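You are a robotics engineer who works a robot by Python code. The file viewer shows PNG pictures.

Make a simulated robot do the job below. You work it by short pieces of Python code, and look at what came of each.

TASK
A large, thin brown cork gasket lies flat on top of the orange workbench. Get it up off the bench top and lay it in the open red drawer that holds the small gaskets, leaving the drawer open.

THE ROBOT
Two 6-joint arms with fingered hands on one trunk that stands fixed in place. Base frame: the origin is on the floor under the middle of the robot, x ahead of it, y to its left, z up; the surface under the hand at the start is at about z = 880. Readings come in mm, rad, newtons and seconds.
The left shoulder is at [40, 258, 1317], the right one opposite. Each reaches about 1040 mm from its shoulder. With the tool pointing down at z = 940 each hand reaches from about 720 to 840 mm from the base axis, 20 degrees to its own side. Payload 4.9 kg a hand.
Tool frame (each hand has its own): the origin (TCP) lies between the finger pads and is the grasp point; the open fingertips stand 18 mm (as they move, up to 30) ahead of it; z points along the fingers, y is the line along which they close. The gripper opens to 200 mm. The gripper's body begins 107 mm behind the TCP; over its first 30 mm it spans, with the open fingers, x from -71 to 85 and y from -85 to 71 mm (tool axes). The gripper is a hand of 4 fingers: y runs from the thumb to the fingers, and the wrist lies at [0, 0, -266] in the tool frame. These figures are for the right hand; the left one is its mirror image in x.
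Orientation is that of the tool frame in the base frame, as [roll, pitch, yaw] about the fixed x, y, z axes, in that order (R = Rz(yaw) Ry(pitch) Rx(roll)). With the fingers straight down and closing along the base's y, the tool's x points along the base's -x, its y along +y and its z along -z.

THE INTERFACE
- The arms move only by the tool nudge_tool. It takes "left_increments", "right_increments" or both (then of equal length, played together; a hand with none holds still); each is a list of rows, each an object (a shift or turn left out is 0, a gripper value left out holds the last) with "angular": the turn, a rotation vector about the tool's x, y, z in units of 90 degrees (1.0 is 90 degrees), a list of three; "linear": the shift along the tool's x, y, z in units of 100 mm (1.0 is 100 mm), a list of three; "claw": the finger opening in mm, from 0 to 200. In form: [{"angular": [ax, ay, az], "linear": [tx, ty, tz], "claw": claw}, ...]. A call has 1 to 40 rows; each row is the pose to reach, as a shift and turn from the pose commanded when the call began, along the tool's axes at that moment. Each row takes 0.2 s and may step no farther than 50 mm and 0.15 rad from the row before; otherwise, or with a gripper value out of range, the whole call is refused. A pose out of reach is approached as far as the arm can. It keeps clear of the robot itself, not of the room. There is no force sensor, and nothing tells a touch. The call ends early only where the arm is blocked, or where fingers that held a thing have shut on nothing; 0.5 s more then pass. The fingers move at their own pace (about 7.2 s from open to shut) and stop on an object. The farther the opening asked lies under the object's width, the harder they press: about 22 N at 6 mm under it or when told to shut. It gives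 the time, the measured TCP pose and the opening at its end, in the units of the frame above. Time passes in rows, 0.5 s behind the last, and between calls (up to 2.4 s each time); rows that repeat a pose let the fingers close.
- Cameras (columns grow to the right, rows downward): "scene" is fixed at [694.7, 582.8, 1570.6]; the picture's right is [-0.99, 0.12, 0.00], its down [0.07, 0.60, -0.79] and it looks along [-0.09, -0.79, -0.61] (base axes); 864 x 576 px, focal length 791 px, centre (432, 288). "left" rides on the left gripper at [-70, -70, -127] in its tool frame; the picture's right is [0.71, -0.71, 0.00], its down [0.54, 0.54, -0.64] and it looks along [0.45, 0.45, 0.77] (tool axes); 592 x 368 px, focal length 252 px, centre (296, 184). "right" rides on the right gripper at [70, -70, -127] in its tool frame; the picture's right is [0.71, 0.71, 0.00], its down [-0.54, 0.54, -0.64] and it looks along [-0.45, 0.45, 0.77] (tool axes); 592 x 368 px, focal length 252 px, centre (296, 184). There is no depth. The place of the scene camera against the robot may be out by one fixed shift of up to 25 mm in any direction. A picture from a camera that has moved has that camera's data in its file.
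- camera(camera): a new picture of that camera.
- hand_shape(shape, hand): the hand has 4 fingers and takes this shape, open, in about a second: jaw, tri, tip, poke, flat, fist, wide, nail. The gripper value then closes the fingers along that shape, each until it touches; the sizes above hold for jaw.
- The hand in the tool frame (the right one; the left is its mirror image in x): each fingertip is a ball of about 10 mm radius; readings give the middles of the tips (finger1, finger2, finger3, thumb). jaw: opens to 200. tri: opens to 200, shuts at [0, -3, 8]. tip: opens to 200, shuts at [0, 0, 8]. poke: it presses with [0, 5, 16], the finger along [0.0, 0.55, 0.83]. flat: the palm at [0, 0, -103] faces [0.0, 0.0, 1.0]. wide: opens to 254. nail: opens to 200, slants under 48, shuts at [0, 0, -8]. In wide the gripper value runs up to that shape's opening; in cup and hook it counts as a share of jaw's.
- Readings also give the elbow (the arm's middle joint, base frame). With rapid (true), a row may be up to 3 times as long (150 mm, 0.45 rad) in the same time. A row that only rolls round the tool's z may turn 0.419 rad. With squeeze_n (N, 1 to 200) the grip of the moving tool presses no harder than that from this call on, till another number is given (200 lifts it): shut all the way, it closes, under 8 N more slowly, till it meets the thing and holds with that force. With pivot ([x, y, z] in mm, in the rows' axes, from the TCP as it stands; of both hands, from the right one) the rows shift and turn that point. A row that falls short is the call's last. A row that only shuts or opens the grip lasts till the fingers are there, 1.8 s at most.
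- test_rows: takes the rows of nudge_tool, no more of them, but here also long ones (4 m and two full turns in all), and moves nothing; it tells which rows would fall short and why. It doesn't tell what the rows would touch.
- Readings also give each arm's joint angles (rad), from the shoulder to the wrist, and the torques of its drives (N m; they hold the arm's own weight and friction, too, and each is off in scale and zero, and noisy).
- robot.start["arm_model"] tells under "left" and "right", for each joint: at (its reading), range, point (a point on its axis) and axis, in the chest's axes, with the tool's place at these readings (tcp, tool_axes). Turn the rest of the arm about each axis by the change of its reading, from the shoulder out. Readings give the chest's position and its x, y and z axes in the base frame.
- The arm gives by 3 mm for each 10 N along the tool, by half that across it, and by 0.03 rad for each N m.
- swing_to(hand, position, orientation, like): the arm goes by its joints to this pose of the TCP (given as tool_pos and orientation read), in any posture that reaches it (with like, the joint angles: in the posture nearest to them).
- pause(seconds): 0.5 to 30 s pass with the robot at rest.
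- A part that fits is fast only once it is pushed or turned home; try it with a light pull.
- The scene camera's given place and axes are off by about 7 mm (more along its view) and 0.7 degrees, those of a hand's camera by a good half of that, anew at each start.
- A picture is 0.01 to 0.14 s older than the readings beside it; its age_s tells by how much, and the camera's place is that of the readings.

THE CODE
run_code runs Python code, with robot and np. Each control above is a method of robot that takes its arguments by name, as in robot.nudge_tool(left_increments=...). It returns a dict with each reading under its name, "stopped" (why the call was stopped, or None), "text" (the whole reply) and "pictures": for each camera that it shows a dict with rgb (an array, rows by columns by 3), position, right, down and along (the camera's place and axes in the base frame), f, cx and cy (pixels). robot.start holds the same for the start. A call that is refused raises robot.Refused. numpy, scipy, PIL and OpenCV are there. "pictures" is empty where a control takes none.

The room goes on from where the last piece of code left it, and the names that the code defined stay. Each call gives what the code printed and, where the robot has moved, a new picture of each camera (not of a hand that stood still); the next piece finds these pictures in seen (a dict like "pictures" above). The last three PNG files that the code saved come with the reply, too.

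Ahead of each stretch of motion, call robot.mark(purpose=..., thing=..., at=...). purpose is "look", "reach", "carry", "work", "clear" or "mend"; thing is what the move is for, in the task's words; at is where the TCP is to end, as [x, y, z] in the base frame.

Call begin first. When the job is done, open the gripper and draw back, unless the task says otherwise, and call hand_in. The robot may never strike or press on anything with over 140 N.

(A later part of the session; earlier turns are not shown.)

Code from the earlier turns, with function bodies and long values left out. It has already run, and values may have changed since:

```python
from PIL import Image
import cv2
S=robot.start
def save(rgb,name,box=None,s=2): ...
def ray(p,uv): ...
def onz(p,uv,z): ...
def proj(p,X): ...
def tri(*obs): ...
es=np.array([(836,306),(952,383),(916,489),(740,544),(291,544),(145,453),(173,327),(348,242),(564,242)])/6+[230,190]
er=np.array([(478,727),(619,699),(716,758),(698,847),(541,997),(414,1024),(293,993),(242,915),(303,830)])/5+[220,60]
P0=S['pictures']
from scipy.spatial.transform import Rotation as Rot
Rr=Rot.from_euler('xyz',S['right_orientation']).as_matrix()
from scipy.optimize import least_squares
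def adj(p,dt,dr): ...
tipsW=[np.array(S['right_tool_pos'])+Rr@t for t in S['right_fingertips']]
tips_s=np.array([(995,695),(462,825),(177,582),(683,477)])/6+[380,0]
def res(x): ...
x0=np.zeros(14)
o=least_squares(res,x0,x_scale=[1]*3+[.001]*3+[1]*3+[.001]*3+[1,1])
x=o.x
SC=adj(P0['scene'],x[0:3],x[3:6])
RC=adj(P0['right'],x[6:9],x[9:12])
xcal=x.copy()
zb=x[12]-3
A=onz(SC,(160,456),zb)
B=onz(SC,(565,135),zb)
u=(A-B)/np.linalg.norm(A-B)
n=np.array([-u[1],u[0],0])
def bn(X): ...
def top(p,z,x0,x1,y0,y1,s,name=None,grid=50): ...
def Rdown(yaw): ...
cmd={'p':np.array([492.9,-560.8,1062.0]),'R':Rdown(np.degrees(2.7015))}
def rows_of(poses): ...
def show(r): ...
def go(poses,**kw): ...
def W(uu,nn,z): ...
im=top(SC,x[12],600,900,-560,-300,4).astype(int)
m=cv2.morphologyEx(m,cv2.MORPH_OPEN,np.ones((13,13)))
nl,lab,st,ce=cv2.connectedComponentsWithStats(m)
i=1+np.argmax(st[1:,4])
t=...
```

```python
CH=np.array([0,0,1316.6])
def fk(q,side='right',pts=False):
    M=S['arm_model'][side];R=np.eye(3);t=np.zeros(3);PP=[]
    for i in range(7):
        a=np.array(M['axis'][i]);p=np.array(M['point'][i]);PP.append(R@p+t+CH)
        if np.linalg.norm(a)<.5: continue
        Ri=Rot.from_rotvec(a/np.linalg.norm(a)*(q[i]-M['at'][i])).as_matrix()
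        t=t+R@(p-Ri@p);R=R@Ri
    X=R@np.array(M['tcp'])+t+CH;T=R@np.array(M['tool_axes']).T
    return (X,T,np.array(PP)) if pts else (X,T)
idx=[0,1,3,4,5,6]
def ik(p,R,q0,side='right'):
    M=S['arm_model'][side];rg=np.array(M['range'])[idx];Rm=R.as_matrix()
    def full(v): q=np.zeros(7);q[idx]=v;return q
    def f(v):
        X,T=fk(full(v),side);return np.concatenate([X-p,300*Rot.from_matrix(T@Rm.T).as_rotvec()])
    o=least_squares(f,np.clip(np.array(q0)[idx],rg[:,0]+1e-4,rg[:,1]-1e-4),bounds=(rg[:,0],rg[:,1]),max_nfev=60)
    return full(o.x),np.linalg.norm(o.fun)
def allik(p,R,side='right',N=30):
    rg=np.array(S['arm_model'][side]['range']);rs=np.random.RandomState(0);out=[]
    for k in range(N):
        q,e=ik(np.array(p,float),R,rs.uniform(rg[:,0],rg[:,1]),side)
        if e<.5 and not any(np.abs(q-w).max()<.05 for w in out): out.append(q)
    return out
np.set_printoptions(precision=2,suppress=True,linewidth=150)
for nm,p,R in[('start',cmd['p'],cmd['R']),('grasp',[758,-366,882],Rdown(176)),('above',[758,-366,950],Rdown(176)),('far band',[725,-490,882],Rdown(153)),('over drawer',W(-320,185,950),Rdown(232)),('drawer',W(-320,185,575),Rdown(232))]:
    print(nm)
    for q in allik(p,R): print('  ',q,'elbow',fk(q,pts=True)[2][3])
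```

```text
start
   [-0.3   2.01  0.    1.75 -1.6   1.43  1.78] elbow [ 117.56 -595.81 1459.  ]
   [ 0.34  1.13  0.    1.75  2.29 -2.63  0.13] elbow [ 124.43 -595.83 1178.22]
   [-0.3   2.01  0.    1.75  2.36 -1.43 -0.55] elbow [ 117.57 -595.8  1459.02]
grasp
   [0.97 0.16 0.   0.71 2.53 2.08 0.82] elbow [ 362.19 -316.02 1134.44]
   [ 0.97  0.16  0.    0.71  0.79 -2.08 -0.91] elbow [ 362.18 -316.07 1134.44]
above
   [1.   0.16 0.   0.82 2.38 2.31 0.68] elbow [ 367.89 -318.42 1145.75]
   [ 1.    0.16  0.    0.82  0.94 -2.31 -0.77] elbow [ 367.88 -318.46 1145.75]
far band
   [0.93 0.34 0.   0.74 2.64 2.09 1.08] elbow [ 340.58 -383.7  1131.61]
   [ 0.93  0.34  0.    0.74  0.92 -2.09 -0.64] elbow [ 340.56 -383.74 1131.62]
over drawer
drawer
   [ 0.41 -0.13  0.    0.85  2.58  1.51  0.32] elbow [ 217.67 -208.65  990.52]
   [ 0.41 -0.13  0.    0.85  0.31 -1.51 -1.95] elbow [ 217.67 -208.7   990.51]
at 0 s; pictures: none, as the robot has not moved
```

```python
qg=np.array([0.97,0.16,0,0.71,0.79,-2.08,-0.91])
for z in (930,900,850,750,650,572):
    print('z',z)
    for nn in (0,100,150,185,210):
        s=''
        for uu in (-380,-340,-300,-260,-220):
            q,e=ik(W(uu,nn,z),Rdown(225),qg); s+=' | %5.2f %4.2f %5.2f %s'%(q[1],q[3],q[5],'ok' if e<.5 else 'XX')
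        print('  n',nn,s)
print(bn(np.array([758,-366,882.])))
qs=np.array(S['arm_model']['right']['at'])
for zt in (940,960):
  qa,_=ik(np.array([758,-366,zt]),Rdown(176),qg);print(qa)
  for t in np.linspace(0,1,11):
    X,T,PP=fk(qs+(qa-qs)*t,pts=True);print(round(t,1),X,T[:,2],PP[3])
```

```text
z 930
  n 0  |  0.16 1.28 -2.66 ok |  0.09 1.16 -2.54 ok |  0.04 1.01 -2.42 ok | -0.01 0.82 -2.27 ok | -0.05 0.54 -2.06 ok
  n 100  |  0.04 1.62 -2.86 XX | -0.04 1.50 -2.86 XX | -0.09 1.39 -2.80 ok | -0.14 1.25 -2.63 ok | -0.18 1.08 -2.47 ok
  n 150  | -0.08 1.77 -2.86 XX | -0.15 1.65 -2.86 XX | -0.19 1.53 -2.86 XX | -0.23 1.40 -2.78 ok | -0.26 1.25 -2.61 ok
  n 185  | -0.21 1.87 -2.86 XX | -0.26 1.75 -2.86 XX | -0.28 1.62 -2.86 XX | -0.30 1.48 -2.86 XX | -0.33 1.34 -2.68 ok
  n 210  | -0.32 1.93 -2.86 XX | -0.35 1.81 -2.86 XX | -0.36 1.68 -2.86 XX | -0.37 1.54 -2.86 XX | -0.39 1.40 -2.71 ok
z 900
  n 0  |  0.15 1.25 -2.52 ok |  0.09 1.12 -2.42 ok |  0.04 0.97 -2.31 ok | -0.01 0.78 -2.16 ok | -0.05 0.46 -1.95 ok
  n 100  |  0.04 1.59 -2.86 XX | -0.03 1.48 -2.77 ok | -0.09 1.36 -2.63 ok | -0.14 1.22 -2.50 ok | -0.17 1.05 -2.36 ok
  n 150  | -0.06 1.73 -2.86 XX | -0.13 1.62 -2.86 XX | -0.18 1.50 -2.76 ok | -0.22 1.37 -2.61 ok | -0.26 1.21 -2.48 ok
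  n 185  | -0.16 1.82 -2.86 XX | -0.22 1.71 -2.86 XX | -0.26 1.59 -2.83 ok | -0.30 1.46 -2.67 ok | -0.32 1.31 -2.54 ok
  n 210  | -0.25 1.88 -2.86 XX | -0.29 1.77 -2.86 XX | -0.32 1.64 -2.85 ok | -0.35 1.51 -2.70 ok | -0.38 1.37 -2.57 ok
z 850
  n 0  |  0.15 1.18 -2.32 ok |  0.09 1.05 -2.24 ok |  0.03 0.89 -2.13 ok | -0.01 0.66 -1.98 ok | -0.05 0.17 -1.66 XX
  n 100  |  0.03 1.53 -2.58 ok | -0.03 1.42 -2.50 ok | -0.09 1.29 -2.41 ok | -0.13 1.15 -2.30 ok | -0.17 0.97 -2.18 ok
  n 150  | -0.05 1.66 -2.69 ok | -0.12 1.56 -2.59 ok | -0.17 1.44 -2.50 ok | -0.21 1.30 -2.40 ok | -0.25 1.14 -2.29 ok
  n 185  | -0.13 1.75 -2.74 ok | -0.19 1.64 -2.64 ok | -0.24 1.53 -2.54 ok | -0.28 1.39 -2.44 ok | -0.31 1.24 -2.34 ok
  n 210  | -0.19 1.80 -2.75 ok | -0.25 1.70 -2.65 ok | -0.30 1.58 -2.55 ok | -0.33 1.45 -2.46 ok | -0.36 1.31 -2.36 ok
z 750
  n 0  |  0.13 0.96 -1.95 ok |  0.08 0.80 -1.86 ok |  0.03 0.57 -1.73 ok | -0.01 0.17 -1.47 XX | -0.05 0.17 -1.43 XX
  n 100  |  0.03 1.35 -2.15 ok | -0.03 1.23 -2.10 ok | -0.08 1.10 -2.02 ok | -0.12 0.93 -1.93 ok | -0.15 0.70 -1.80 ok
  n 150  | -0.04 1.49 -2.22 ok | -0.10 1.38 -2.17 ok | -0.15 1.26 -2.10 ok | -0.19 1.11 -2.02 ok | -0.22 0.92 -1.92 ok
  n 185  | -0.11 1.58 -2.25 ok | -0.16 1.47 -2.19 ok | -0.21 1.35 -2.13 ok | -0.24 1.21 -2.06 ok | -0.27 1.04 -1.98 ok
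  n 210  | -0.16 1.64 -2.26 ok | -0.21 1.53 -2.21 ok | -0.26 1.41 -2.15 ok | -0.29 1.27 -2.08 ok | -0.31 1.11 -2.00 ok
z 650
  n 0  |  0.11 0.53 -1.51 ok |  0.07 0.17 -1.30 XX |  0.03 0.17 -1.27 XX | -0.01 0.17 -1.23 XX | -0.04 0.17 -1.20 XX
  n 100  |  0.02 1.08 -1.78 ok | -0.02 0.94 -1.72 ok | -0.07 0.75 -1.63 ok | -0.10 0.45 -1.47 ok | -0.13 0.17 -1.28 XX
  n 150  | -0.04 1.24 -1.84 ok | -0.09 1.12 -1.79 ok | -0.13 0.96 -1.73 ok | -0.16 0.77 -1.63 ok | -0.19 0.44 -1.46 ok
  n 185  | -0.09 1.33 -1.87 ok | -0.13 1.22 -1.83 ok | -0.17 1.08 -1.77 ok | -0.21 0.90 -1.69 ok | -0.23 0.67 -1.58 ok
  n 210  | -0.13 1.39 -1.88 ok | -0.17 1.28 -1.84 ok | -0.21 1.15 -1.79 ok | -0.24 0.98 -1.72 ok | -0.26 0.77 -1.63 ok
z 572
  n 0  |  0.10 0.17 -1.12 XX |  0.06 0.17 -1.10 XX |  0.03 0.17 -1.08 XX | -0.01 0.17 -1.06 XX | -0.04 0.17 -1.03 XX
  n 100  |  0.02 0.74 -1.45 ok | -0.02 0.49 -1.33 ok | -0.06 0.17 -1.14 XX | -0.09 0.17 -1.12 XX | -0.12 0.17 -1.09 XX
  n 150  | -0.03 0.95 -1.54 ok | -0.07 0.79 -1.48 ok | -0.11 0.55 -1.36 ok | -0.14 0.17 -1.14 XX | -0.17 0.17 -1.12 XX
  n 185  | -0.07 1.07 -1.58 ok | -0.11 0.92 -1.53 ok | -0.15 0.73 -1.45 ok | -0.18 0.41 -1.29 ok | -0.20 0.17 -1.13 XX
  n 210  | -0.11 1.14 -1.60 ok | -0.15 1.00 -1.55 ok | -0.18 0.83 -1.49 ok | -0.21 0.58 -1.37 ok | -0.23 0.17 -1.14 XX
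[-348.27  -73.97  882.  ]
[ 0.99  0.16  0.    0.81  0.92 -2.28 -0.79]
0.0 [ 492.9 -560.8 1061.9] [ 0.  0. -1.] [ 117.6 -595.8 1459. ]
0.1 [ 512.02 -624.04 1073.59] [ 0.11 -0.02 -0.99] [  87.92 -619.24 1403.91]
0.2 [ 522.98 -677.83 1068.67] [ 0.2  -0.04 -0.98] [  73.75 -630.37 1341.41]
0.3 [ 532.18 -715.68 1046.9 ] [ 0.24 -0.05 -0.97] [  76.58 -628.82 1276.95]
0.4 [ 545.81 -732.15 1011.89] [ 0.26 -0.05 -0.97] [  96.12 -614.63 1216.2 ]
0.5 [ 568.13 -723.74  970.54] [ 0.25 -0.03 -0.97] [ 130.36 -588.29 1164.44]
0.6 [ 600.43 -689.56  931.62] [ 0.21  0.01 -0.98] [ 175.75 -550.7  1126.07]
0.7 [ 640.68 -631.55  903.81] [ 0.17  0.04 -0.99] [ 227.56 -503.13 1104.18]
0.8 [ 684.27 -554.14  893.94] [ 0.11  0.06 -0.99] [ 280.35 -447.22 1100.24]
0.9 [ 725.29 -463.43  905.82] [ 0.05  0.05 -1.  ] [ 328.46 -384.86 1113.96]
1.0 [ 758. -366.  940.] [ 0.  0. -1.] [ 366.64 -318.18 1143.29]
[ 1.01  0.16  0.    0.83  0.96 -2.34 -0.74]
0.0 [ 492.9 -560.8 1061.9] [ 0.  0. -1.] [ 117.6 -595.8 1459. ]
0.1 [ 510.84 -622.71 1073.97] [ 0.11 -0.02 -0.99] [  87.79 -619.23 1404.03]
0.2 [ 521.23 -675.   1069.6 ] [ 0.19 -0.04 -0.98] [  73.68 -630.36 1341.62]
0.3 [ 530.45 -711.39 1048.82] [ 0.23 -0.05 -0.97] [  76.75 -628.84 1277.29]
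0.4 [ 544.48 -726.71 1015.39] [ 0.25 -0.04 -0.97] [  96.7  -614.69 1216.76]
0.5 [ 567.4  -717.65  976.25] [ 0.24 -0.02 -0.97] [ 131.46 -588.42 1165.38]
0.6 [ 600.26 -683.49  940.03] [ 0.21  0.02 -0.98] [ 177.41 -550.9  1127.58]
0.7 [ 640.9  -626.21  915.22] [ 0.16  0.05 -0.99] [ 229.73 -503.42 1106.45]
0.8 [ 684.64 -550.17  908.39] [ 0.1   0.07 -0.99] [ 282.88 -447.59 1103.42]
0.9 [ 725.57 -461.32  923.17] [ 0.05  0.05 -1.  ] [ 331.15 -385.32 1118.14]
1.0 [ 758. -366.  960.] [-0.  0. -1.] [ 369.23 -318.72 1148.46]
at 0 s; pictures: none, as the robot has not moved
```

```python
for nm,uv in [('carb L',(414,116)),('carb R',(452,118)),('paper',(502,102)),('paperR',(528,98)),('box c',(262,166)),('box r',(351,118))]: print(nm,onz(SC,uv,880))
ext=np.array([[156,0,18],[-156,0,18],[0,120,18],[0,-120,18]])
for pt in ([758,-366,1000],[758,-366,1020],[758,-366,1040]):
  qa,e=ik(np.array(pt),Rdown(176),qg);print(pt,qa,e)
  for t in np.linspace(0.3,0.9,7):
    X,T,PP=fk(qs+(qa-qs)*t,pts=True);E=X+ext@T.T;print('  ',round(t,1),X,'low',E[:,2].min().round(),'ymin',E[:,1].min().round())
```

```text
carb L [ 557.8  -908.33  880.  ]
carb R [ 482.43 -889.36  880.  ]
paper [ 367.45 -951.85  880.  ]
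paperR [ 308.97 -964.58  880.  ]
box c [ 854.95 -735.56  880.  ]
box r [ 685.41 -915.27  880.  ]
[758, -366, 1000] [ 1.05  0.17  0.    0.86  1.05 -2.47 -0.65] 1.1784690609321686e-12
   0.3 [ 527.13 -704.37 1053.55] low 1004.0 ymin -808.0
   0.4 [ 541.81 -717.64 1023.13] low 973.0 ymin -819.0
   0.5 [ 565.8  -707.34  988.07] low 942.0 ymin -808.0
   0.6 [ 599.78 -673.02  956.92] low 916.0 ymin -775.0
   0.7 [ 641.27 -616.81  937.85] low 904.0 ymin -722.0
   0.8 [ 685.39 -543.06  937.03] low 906.0 ymin -653.0
   0.9 [ 726.19 -457.46  957.69] low 931.0 ymin -573.0
[758, -366, 1020] [ 1.07  0.17  0.    0.87  1.1  -2.54 -0.6 ] 3.1810522648491225e-13
   0.3 [ 525.49 -701.49 1056.31] low 1008.0 ymin -805.0
   0.4 [ 540.42 -713.85 1027.3 ] low 979.0 ymin -815.0
   0.5 [ 564.9  -702.93  994.15] low 950.0 ymin -803.0
   0.6 [ 599.44 -668.45  965.39] low 927.0 ymin -770.0
   0.7 [ 641.39 -612.63  949.09] low 915.0 ymin -717.0
   0.8 [ 685.74 -539.82  951.24] low 919.0 ymin -650.0
   0.9 [ 726.49 -455.68  974.88] low 948.0 ymin -571.0
[758, -366, 1040] [ 1.1   0.17  0.    0.88  1.15 -2.61 -0.54] 3.4757237552042283e-13
   0.3 [ 523.82 -698.96 1059.29] low 1013.0 ymin -802.0
   0.4 [ 538.94 -710.45 1031.65] low 985.0 ymin -811.0
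   0.5 [ 563.88 -698.92 1000.33] low 958.0 ymin -799.0
   0.6 [ 598.99 -664.21  973.88] low 937.0 ymin -765.0
   0.7 [ 641.41 -608.7   960.29] low 925.0 ymin -713.0
   0.8 [ 686.01 -536.75  965.4 ] low 933.0 ymin -646.0
   0.9 [ 726.75 -453.97  992.02] low 965.0 ymin -569.0
at 0 s; pictures: none, as the robot has not moved
```

```python
robot.mark(purpose='reach',thing='large cork gasket',at=[757,-365,1040])
r=robot.hand_shape(shape='nail',hand='right');show(r)
r=robot.swing_to(hand='right',position=[757,-365,1040],orientation=[float(np.pi),0,float(np.radians(176))],like=[float(v) for v in qa])
cmd['p']=np.array([757,-365,1040.]);cmd['R']=Rdown(176);show(r);print(r['text']);r1=r
```

```text
stopped None t 0.9
cmd [ 492.9 -560.8 1062. ] [3.142, 0.0, 2.701]
tool_pos [493.1, -561.0, 1062.9]
orientation [-3.141, 0.0, 2.703]
width 199.9
fingertips [[144.6, -0.1, -12.0], [-0.6, 108.4, 8.3], [-144.2, 0.2, -12.6], [-0.2, -109.2, 7.8]]
joint angles [-0.295, 2.011, 0.0, 1.751, 2.361, -1.426, -0.548]
joint torques [11.9, 23.36, -0.36, -3.32, 0.2, 0.07, -0.05]
elbow [119.0, -596.1, 1458.7]
stopped None t 7.5
cmd [ 757. -365. 1040.] [3.142, 0.0, 3.072]
tool_pos [756.8, -364.3, 1039.3]
orientation [3.139, 0.001, 3.072]
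width 199.6
fingertips [[146.5, -0.1, -12.6], [-0.6, 108.4, 8.3], [-146.4, -0.8, -13.5], [-0.2, -109.2, 7.8]]
joint angles [1.093, 0.164, 0.0, 0.883, 1.161, -2.616, -0.541]
joint torques [23.96, 3.93, -0.54, 11.72, 0.04, 0.12, -0.08]
elbow [381.6, -317.6, 1178.2]
time: 7.5
left_tool_pos: [445.2, 405.6, 1061.5]
left_orientation: [-3.141, 0.0, -3.141]
left_width: 200.0
left_shape: jaw
left_fingertips: [[-109.7, 0.0, 8.1], [0.2, 109.8, 9.0], [109.8, -0.2, 8.0], [0.3, -109.8, 7.8]]
left_joint angles: [-0.267, 2.243, 0.0, 2.135, -1.436, 1.168, -1.368]
left_joint torques: [14.68, 18.36, -0.21, -4.7, 0.01, 0.07, -0.03]
left_elbow: [132.0, 549.3, 1529.5]
right_tool_pos: [756.8, -364.3, 1039.3]
right_orientation: [3.139, 0.001, 3.072]
right_width: 199.6
right_shape: nail
right_fingertips: [[146.5, -0.1, -12.6], [-0.6, 108.4, 8.3], [-146.4, -0.8, -13.5], [-0.2, -109.2, 7.8]]
right_joint angles: [1.093, 0.164, 0.0, 0.883, 1.161, -2.616, -0.541]
right_joint torques: [23.96, 3.93, -0.54, 11.72, 0.04, 0.12, -0.08]
right_elbow: [381.6, -317.6, 1178.2]
chest position: [-0.2, 0.2, 1316.6]
chest axes: [[1.0, 0.0, 0.0], [0.0, 1.0, -0.0001], [0.0, 0.0001, 1.0]]
at 7 s; pictures: scene, right
```

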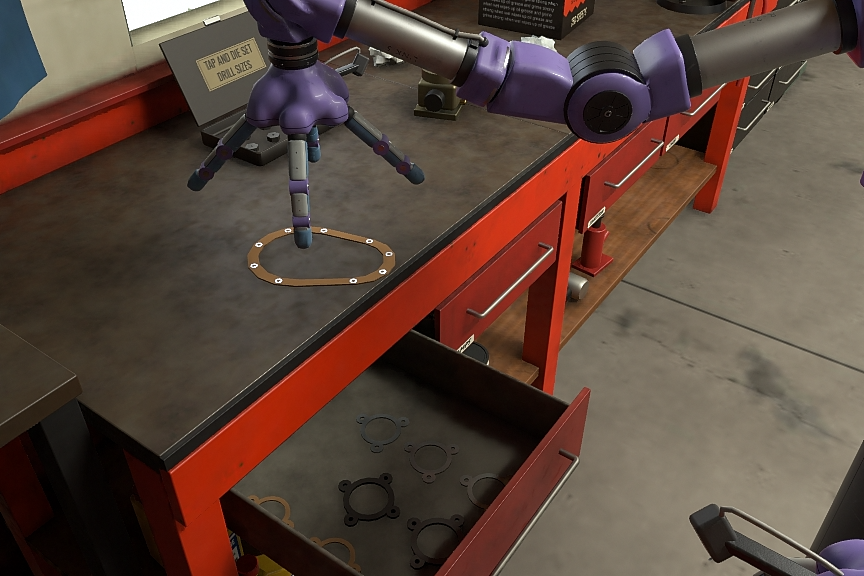

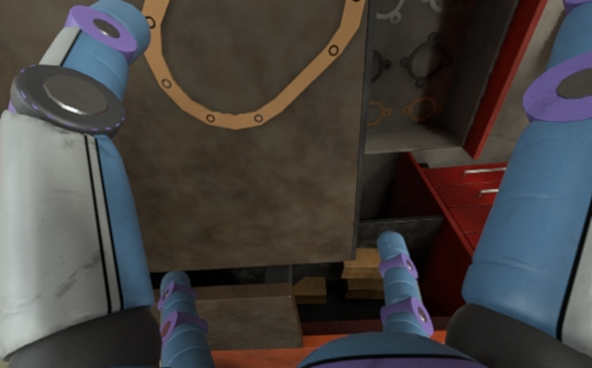

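```python
P1=dict(seen)
def sm(t): return t*t*(3-2*t)
def line(p1,R1,N,claw=None,ease=True):
    p0=cmd['p'].copy();R0=cmd['R'];rv=(R0.inv()*R1).as_rotvec();out=[]
    for i in range(1,N+1):
        s=sm(i/N) if ease else i/N
        out.append((p0+(np.array(p1,float)-p0)*s,R0*Rot.from_rotvec(rv*s),claw))
    return out
robot.mark(purpose='reach',thing='large cork gasket',at=[757,-365,915])
r2=go(line([757,-365,915],Rdown(176),28,27))
```

```text
stopped None t 16.2
cmd [ 757. -365.  915.] [3.142, 0.0, 3.072]
tool_pos [758.4, -364.9, 914.6]
orientation [3.139, 0.001, 3.072]
width 26.3
fingertips [[146.5, -0.1, -12.6], [-0.6, 23.9, -6.4], [-146.4, -0.8, -13.5], [0.2, -24.0, -8.7]]
joint angles [0.981, 0.159, 0.0, 0.771, 0.862, -2.189, -0.85]
joint torques [22.96, 3.7, -0.21, 12.51, 0.15, 0.17, -0.05]
elbow [363.8, -317.9, 1139.5]
at 16 s; pictures: scene, right
```

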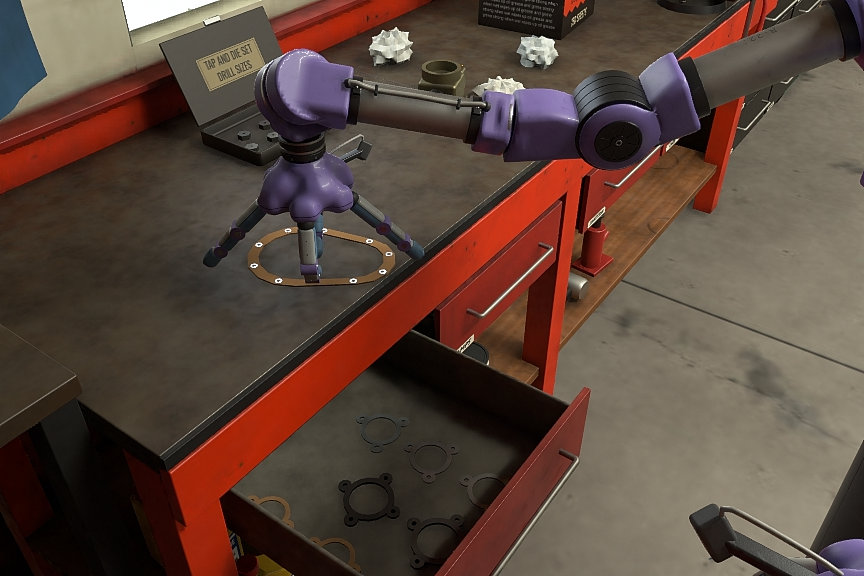

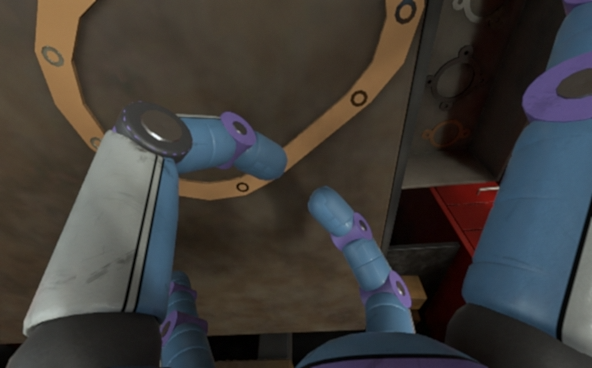

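```python
P2=dict(seen)
save(P1['right']['rgb'],'a.png',(120,0,520,200),s=4);save(P2['right']['rgb'],'b.png',(20,0,470,260),s=4);save(P2['scene']['rgb'],'c.png',(190,170,440,310),s=6)
```

```text
at 16 s; pictures: a.png, b.png, c.png
```

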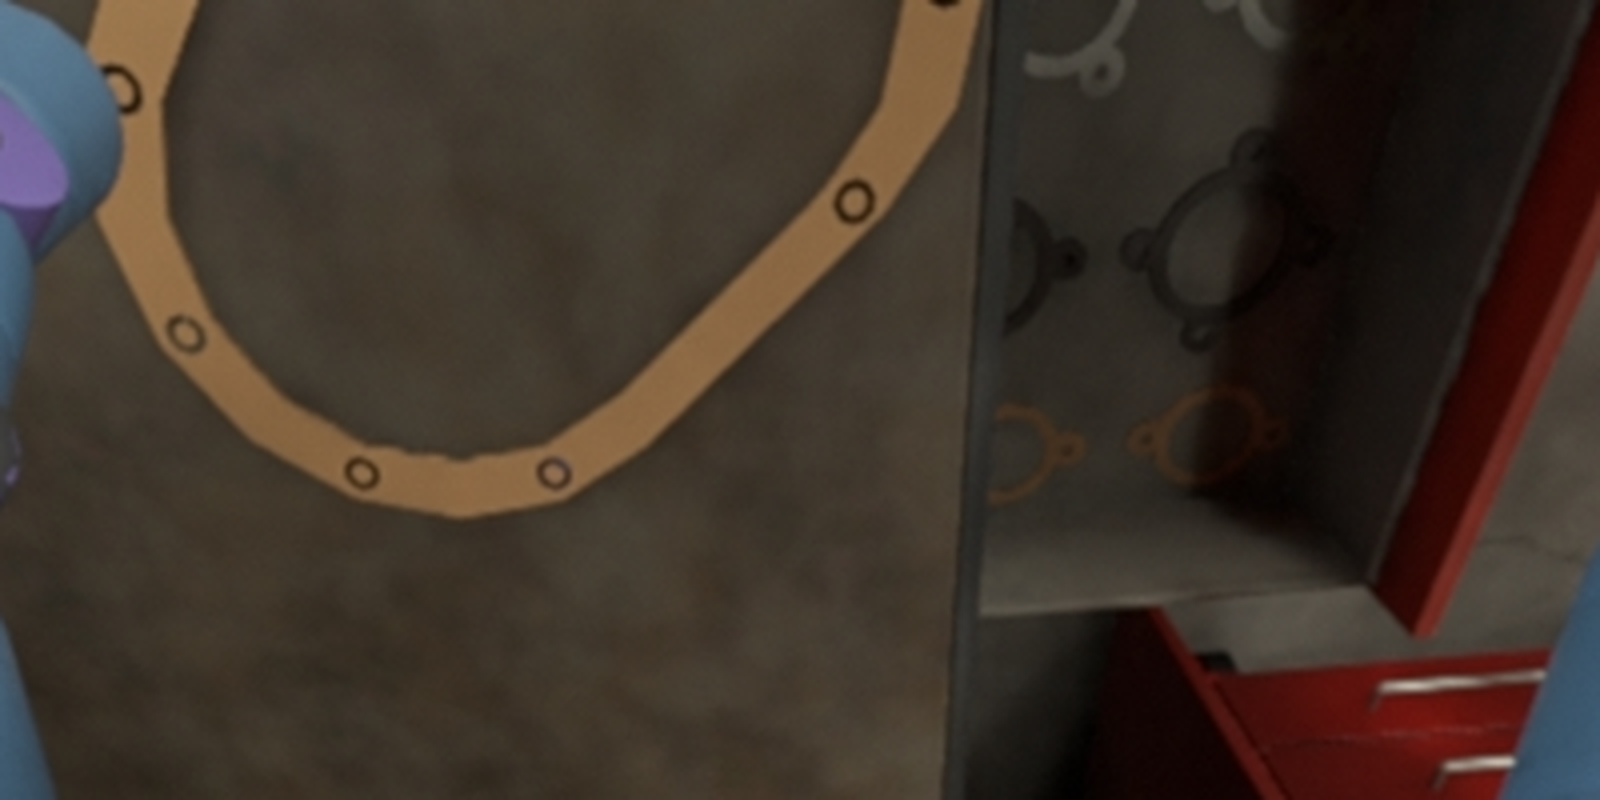

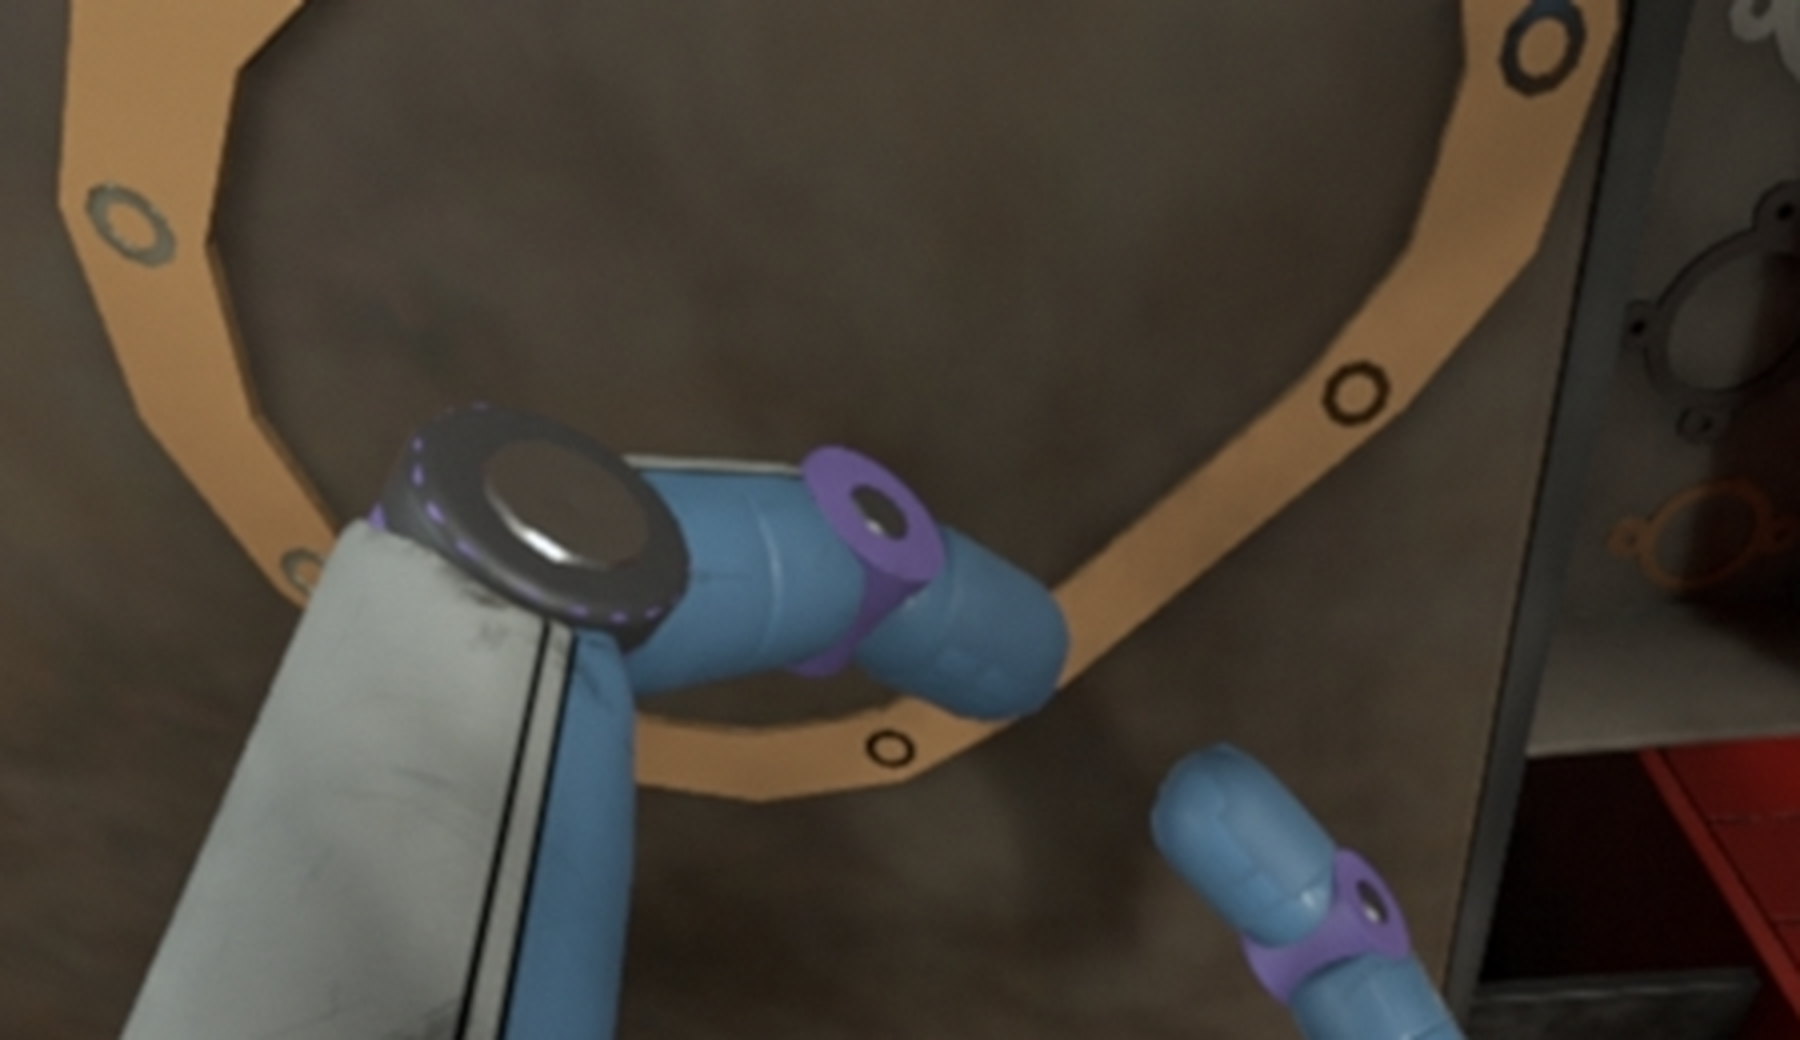

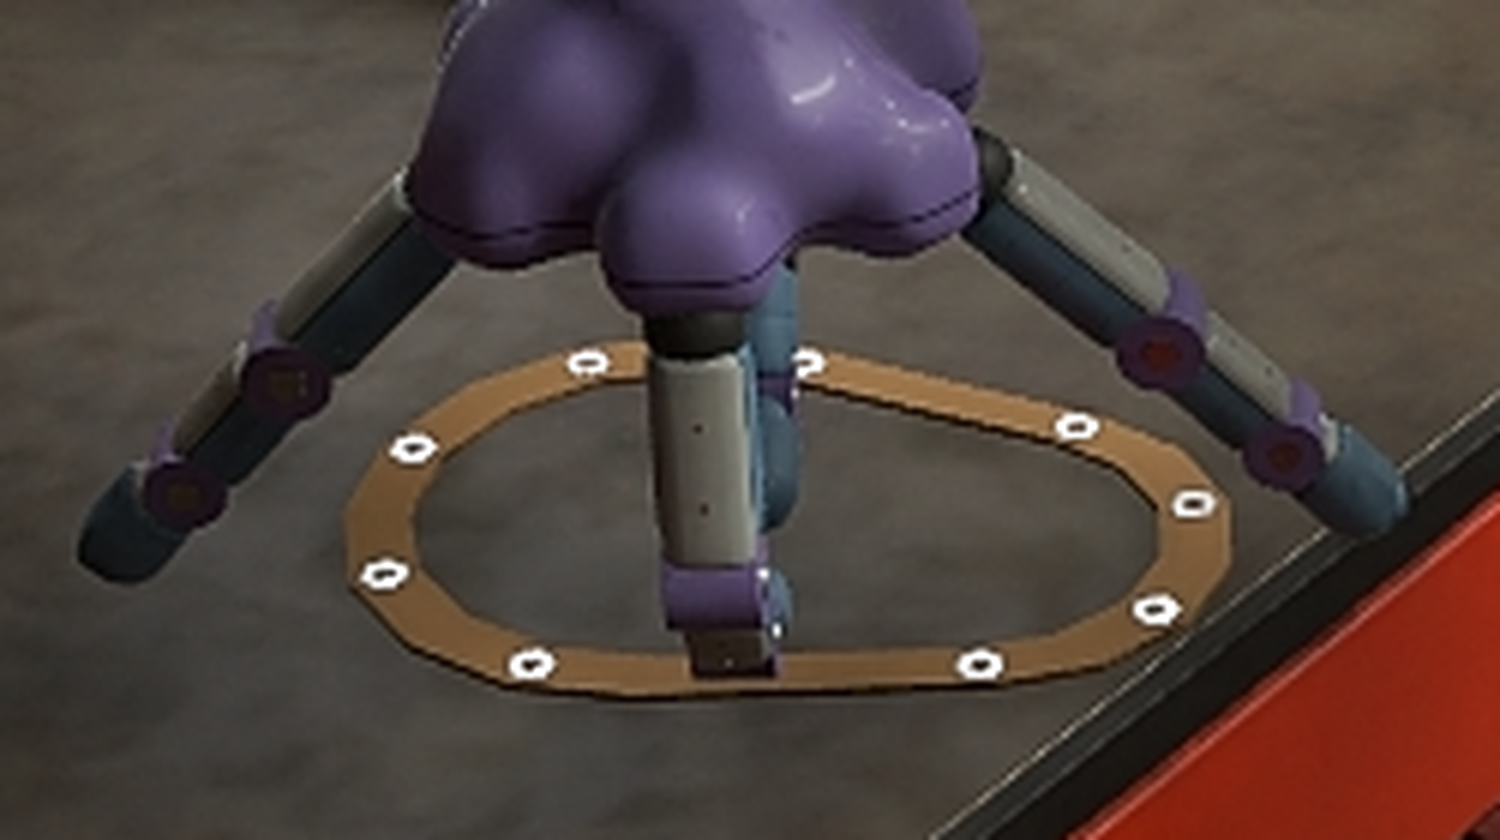

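```python
def adjc(p,dt,dr):
    Rc=np.array([p['right'],p['down'],p['along']]).T
    return adj(p,Rc@dt,Rc@dr)
o1={3:(854,202),4:(554,473),5:(362,473),6:(186,334),7:(119,89)};o1={k:np.array(v)/4+[120,0] for k,v in o1.items()}
o2={2:(1543,45),3:(1356,393),4:(890,748),7:(131,224)};o2={k:np.array(v)/4+[20,0] for k,v in o2.items()}
def tipsw(r): return np.array(r['right_tool_pos'])+Rot.from_euler('xyz',r['right_orientation']).apply(r['right_fingertips'])
T2=tipsw(r2)
def res(x):
    sc=adj(P0['scene'],x[0:3],x[3:6]);z=x[12];E=np.c_[x[13:31].reshape(9,2),np.full(9,z)]
    c0,c1,c2=[adjc(P['right'],x[6:9],x[9:12]) for P in(P0,P1,P2)]
    c0=adj(c0,x[31:34],x[34:37]);c1=adj(c1,x[37:40],x[40:43])
    r=[x[0:3]/13,x[3:6]/0.008,x[6:9]/2.8,x[9:12]/0.005,x[31:34]/.5,x[34:37]/.0015,x[37:40]/.4,x[40:43]/.001]
    for X,uv in zip(tipsW,tips_s): r.append((proj(sc,X)-uv)/1.5)
    for X,uv in zip(T2[[0,2]],np.array([(1363,492),(122,535)])/6+[190,170]): r.append((proj(sc,X)-uv)/1.5)
    for X,uv in zip(T2[[1,3]],np.array([(1212,808),(1000,648)])/4+[20,0]): r.append((proj(c2,X)-uv)/2.5)
    for i in range(9): r+= [(proj(sc,E[i])-es[i])/.3,(proj(c0,E[i])-er[i])/.3]
    for k,v in o1.items(): r.append((proj(c1,E[k])-v)/.3)
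    for k,v in o2.items(): r.append((proj(c2,E[k])-v)/.3)
    return np.concatenate(r)
x0=np.zeros(43);x0[:6]=xcal[:6];x0[12]=883;x0[13:31]=np.array([onz(SC,a,883)[:2] for a in es]).ravel()
o=least_squares(res,x0,x_scale='jac');x=o.x;sd=np.sqrt(np.diag(np.linalg.inv(o.jac.T@o.jac)))
print(x[:3],np.degrees(x[3:6]),x[6:9],np.degrees(x[9:12]),'z',x[12],sd[12],o.cost);E=np.c_[x[13:31].reshape(9,2),np.full(9,x[12])];print(E,sd[13:31]);print(o.fun[24:40])
xc=x.copy();zg=x[12]
SCf=lambda p:adj(p,xc[0:3],xc[3:6]);HC=lambda p:adjc(p,xc[6:9],xc[9:12])
for nm,c in(('P2',HC(P2['right'])),('P1',HC(P1['right']))):
    im=top(c,zg,700,800,-400,-330,10,'a.png' if nm=='P2' else 'b.png',10).astype(float)
    for gx in(715,735,755,775):
        col=im[:,(gx-700)*10-10:(gx-700)*10+10,0].mean(1);th=(col.max()+np.median(col))/2;k=np.where(col>th)[0];print(nm,gx,-330-k.min()/10,-330-k.max()/10,-330-k.mean()/10)
print(T2)
```

```text
[13.06 -8.36  9.36] [-0.03 -0.09 -0.49] [ 0.48 -1.36  4.6 ] [-0.09 -0.1  -0.  ] z 884.0580921139012 1.0444943926744163 8.984285314658221
[[ 675.42 -461.15  884.06]
 [ 648.03 -422.14  884.06]
 [ 661.13 -377.78  884.06]
 [ 705.61 -360.77  884.06]
 [ 814.4  -374.95  884.06]
 [ 851.61 -417.85  884.06]
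 [ 846.95 -473.63  884.06]
 [ 802.52 -508.46  884.06]
 [ 745.59 -501.01  884.06]] [0.85 1.06 0.82 1.03 0.77 0.91 0.78 0.92 0.92 1.   1.01 1.08 1.03 1.11 0.98 1.1  0.96 1.12]
[ 0.05 -0.07 -0.29 -0.68  0.85  0.18 -0.05 -0.03 -0.4   1.39  0.25  0.7   0.15  0.37 -0.86 -0.38]
P2 715 -354.2 -368.6 -361.4
P2 735 -355.8 -370.3 -363.05
P2 755 -357.2 -372.1 -364.65
P2 775 -358.5 -399.5 -376.9916666666667
P1 715 -353.9 -368.3 -361.1
P1 735 -355.2 -370.0 -362.6
P1 755 -356.7 -371.7 -364.2
P1 775 -358.0 -373.5 -365.75
[[ 612.23 -354.84  927.05]
 [ 760.65 -341.12  921.06]
 [ 904.37 -375.91  928.24]
 [ 756.52 -388.85  923.24]]
at 16 s; pictures: a.png, b.png
```

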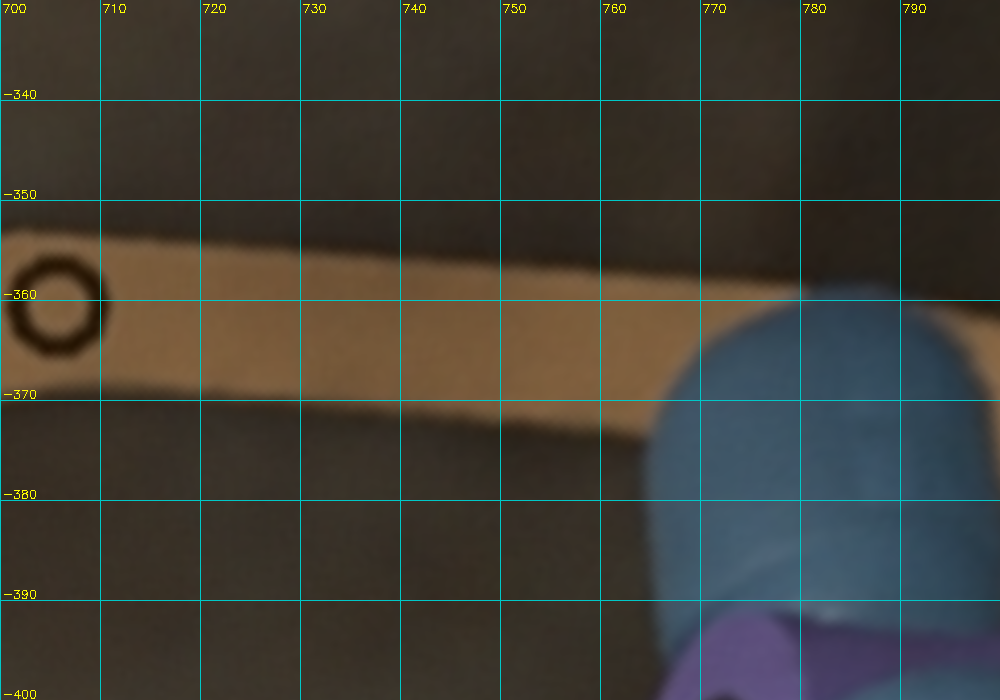

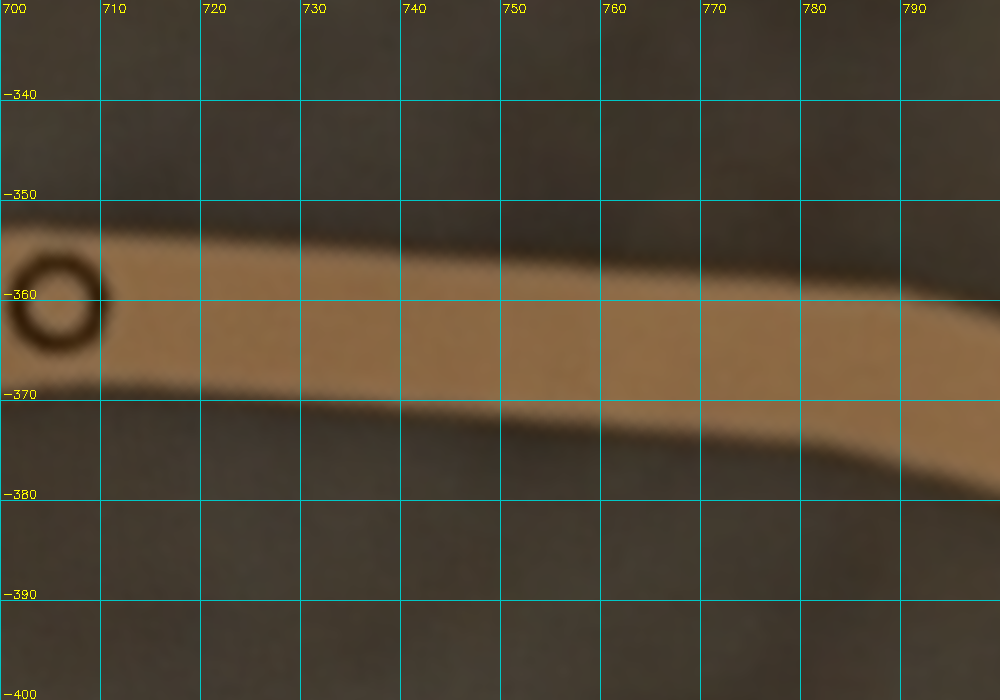

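```python
robot.mark(purpose='reach',thing='large cork gasket',at=[757,-365,881])
r3=go(line([757,-364.8,881],Rdown(175.7),9))
```

```text
stopped None t 18.5
cmd [ 757.  -364.8  881. ] [3.142, 0.0, 3.067]
tool_pos [757.0, -366.6, 880.6]
orientation [-3.141, 0.002, 3.067]
width 27.5
fingertips [[146.5, -0.1, -12.6], [0.9, 23.1, -8.6], [-146.4, -0.8, -13.5], [-0.6, -22.7, -8.5]]
joint angles [0.969, 0.155, 0.0, 0.709, 0.791, -2.075, -0.911]
joint torques [21.58, 3.05, -0.42, 11.28, 0.32, 0.11, -0.09]
elbow [364.7, -315.4, 1136.7]
at 19 s; pictures: scene, right
```

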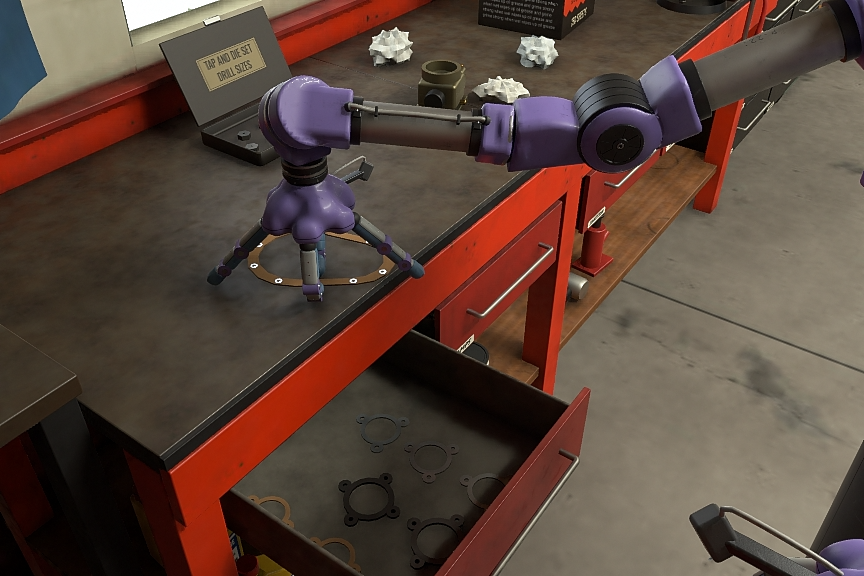

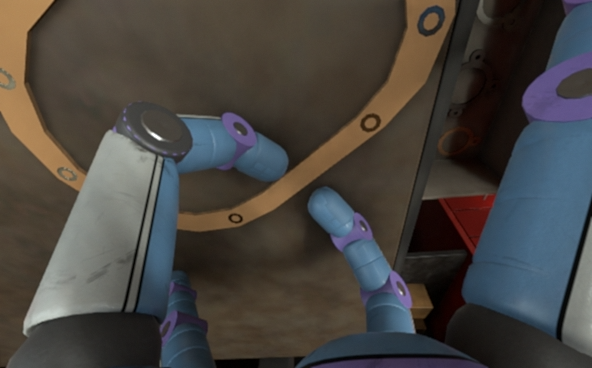

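```python
P3=dict(seen)
def sbs(ps,box,s,name):
    ims=[np.asarray(Image.fromarray(np.asarray(p['rgb']).astype(np.uint8)).crop(box).resize(((box[2]-box[0])*s,(box[3]-box[1])*s),Image.LANCZOS)) for p in ps]
    Image.fromarray(np.hstack(ims)).save(name)
sbs([P2['right'],P3['right']],(210,100,390,260),5,'a.png')
c=HC(P3['right'])
for k in(2,3,4,6): print(k,proj(c,E[k]))
def shift(a,b,box):
    g=lambda p:cv2.resize(np.asarray(p['rgb']).astype(np.uint8)[...,2],None,fx=6,fy=6,interpolation=cv2.INTER_CUBIC)
    a,b=g(a),g(b);x0,y0,x1,y1=[v*6 for v in box];m=cv2.matchTemplate(b[y0-48:y1+48,x0-48:x1+48],a[y0:y1,x0:x1],cv2.TM_CCOEFF_NORMED);return (np.array(cv2.minMaxLoc(m)[3])-48)/6
print('thumb',shift(P2['right'],P3['right'],(222,112,280,172)),'finger',shift(P2['right'],P3['right'],(312,192,372,248)))
save(P3['right']['rgb'],'b.png',(20,0,470,260),s=4)
```

```text
2 [427.22  20.17]
3 [367.48 122.  ]
4 [233.41 217.46]
6 [ 64.87 173.19]
thumb [0.5  0.83] finger [0.33 0.5 ]
at 19 s; pictures: a.png, b.png
```

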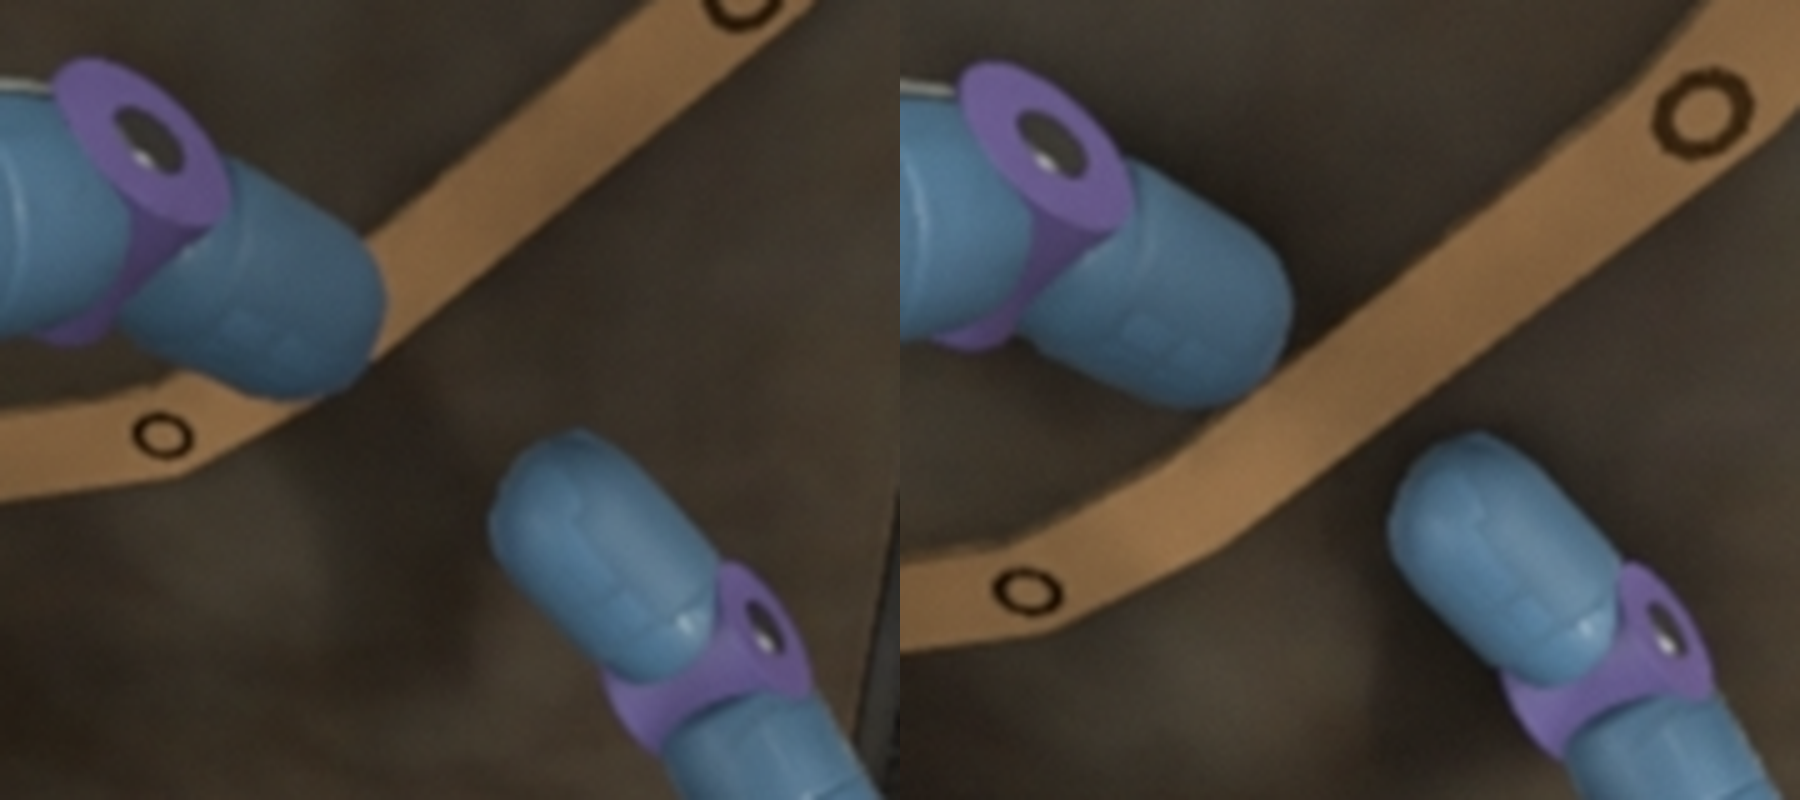

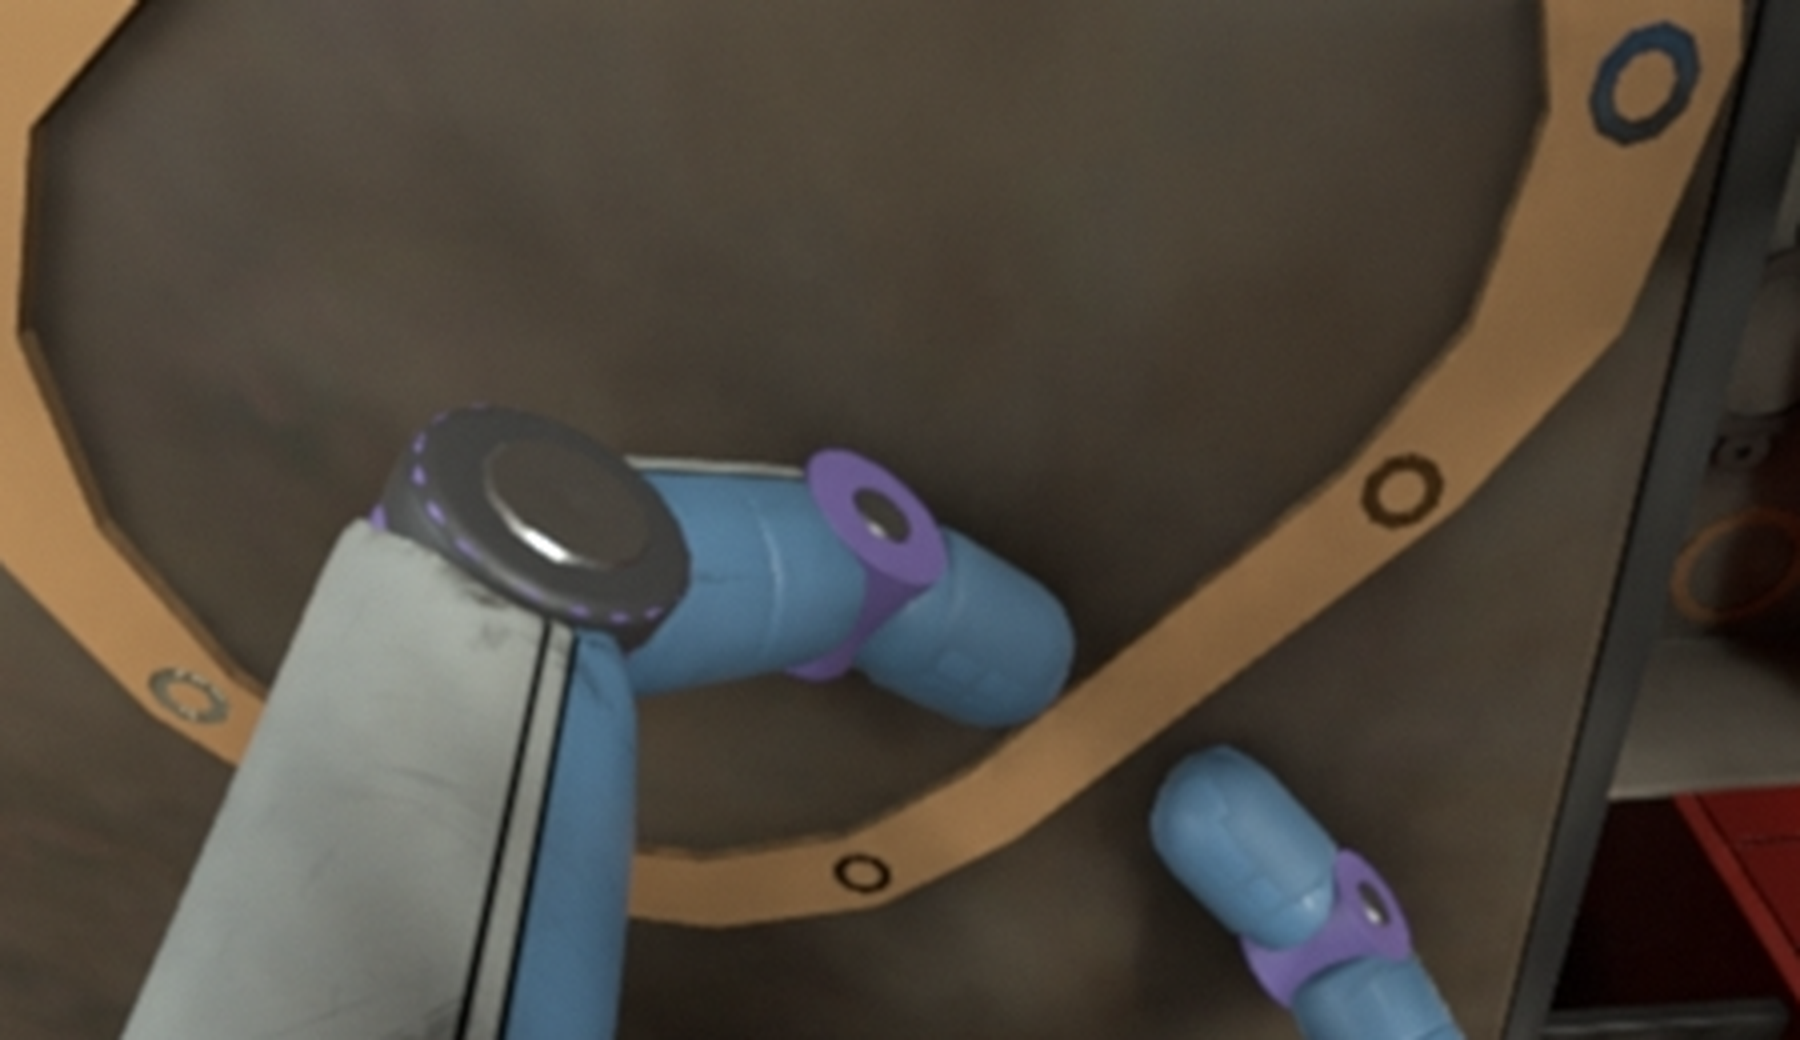

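```python
robot.mark(purpose='reach',thing='large cork gasket',at=[757,-365,880])
pg=np.array([757,-364.8,879.8]);Rg=Rdown(175.7)
r4=go([(pg,Rg,None),(pg,Rg,0),(pg,Rg,0)],squeeze_n=5)
```

```text
stopped None t 20.4
cmd [ 757.  -364.8  879.8] [3.142, 0.0, 3.067]
tool_pos [757.3, -366.2, 880.6]
orientation [-3.14, 0.007, 3.067]
width 8.6
fingertips [[132.1, -0.2, -1.8], [-0.5, 13.6, -7.5], [-136.8, 0.2, -5.7], [0.2, -13.1, -7.4]]
joint angles [0.96, 0.155, 0.0, 0.724, 0.792, -2.073, -0.911]
joint torques [20.05, 4.26, -0.31, 10.09, 0.28, -0.2, -0.11]
elbow [361.5, -316.3, 1130.4]
at 20 s; pictures: scene, right
```

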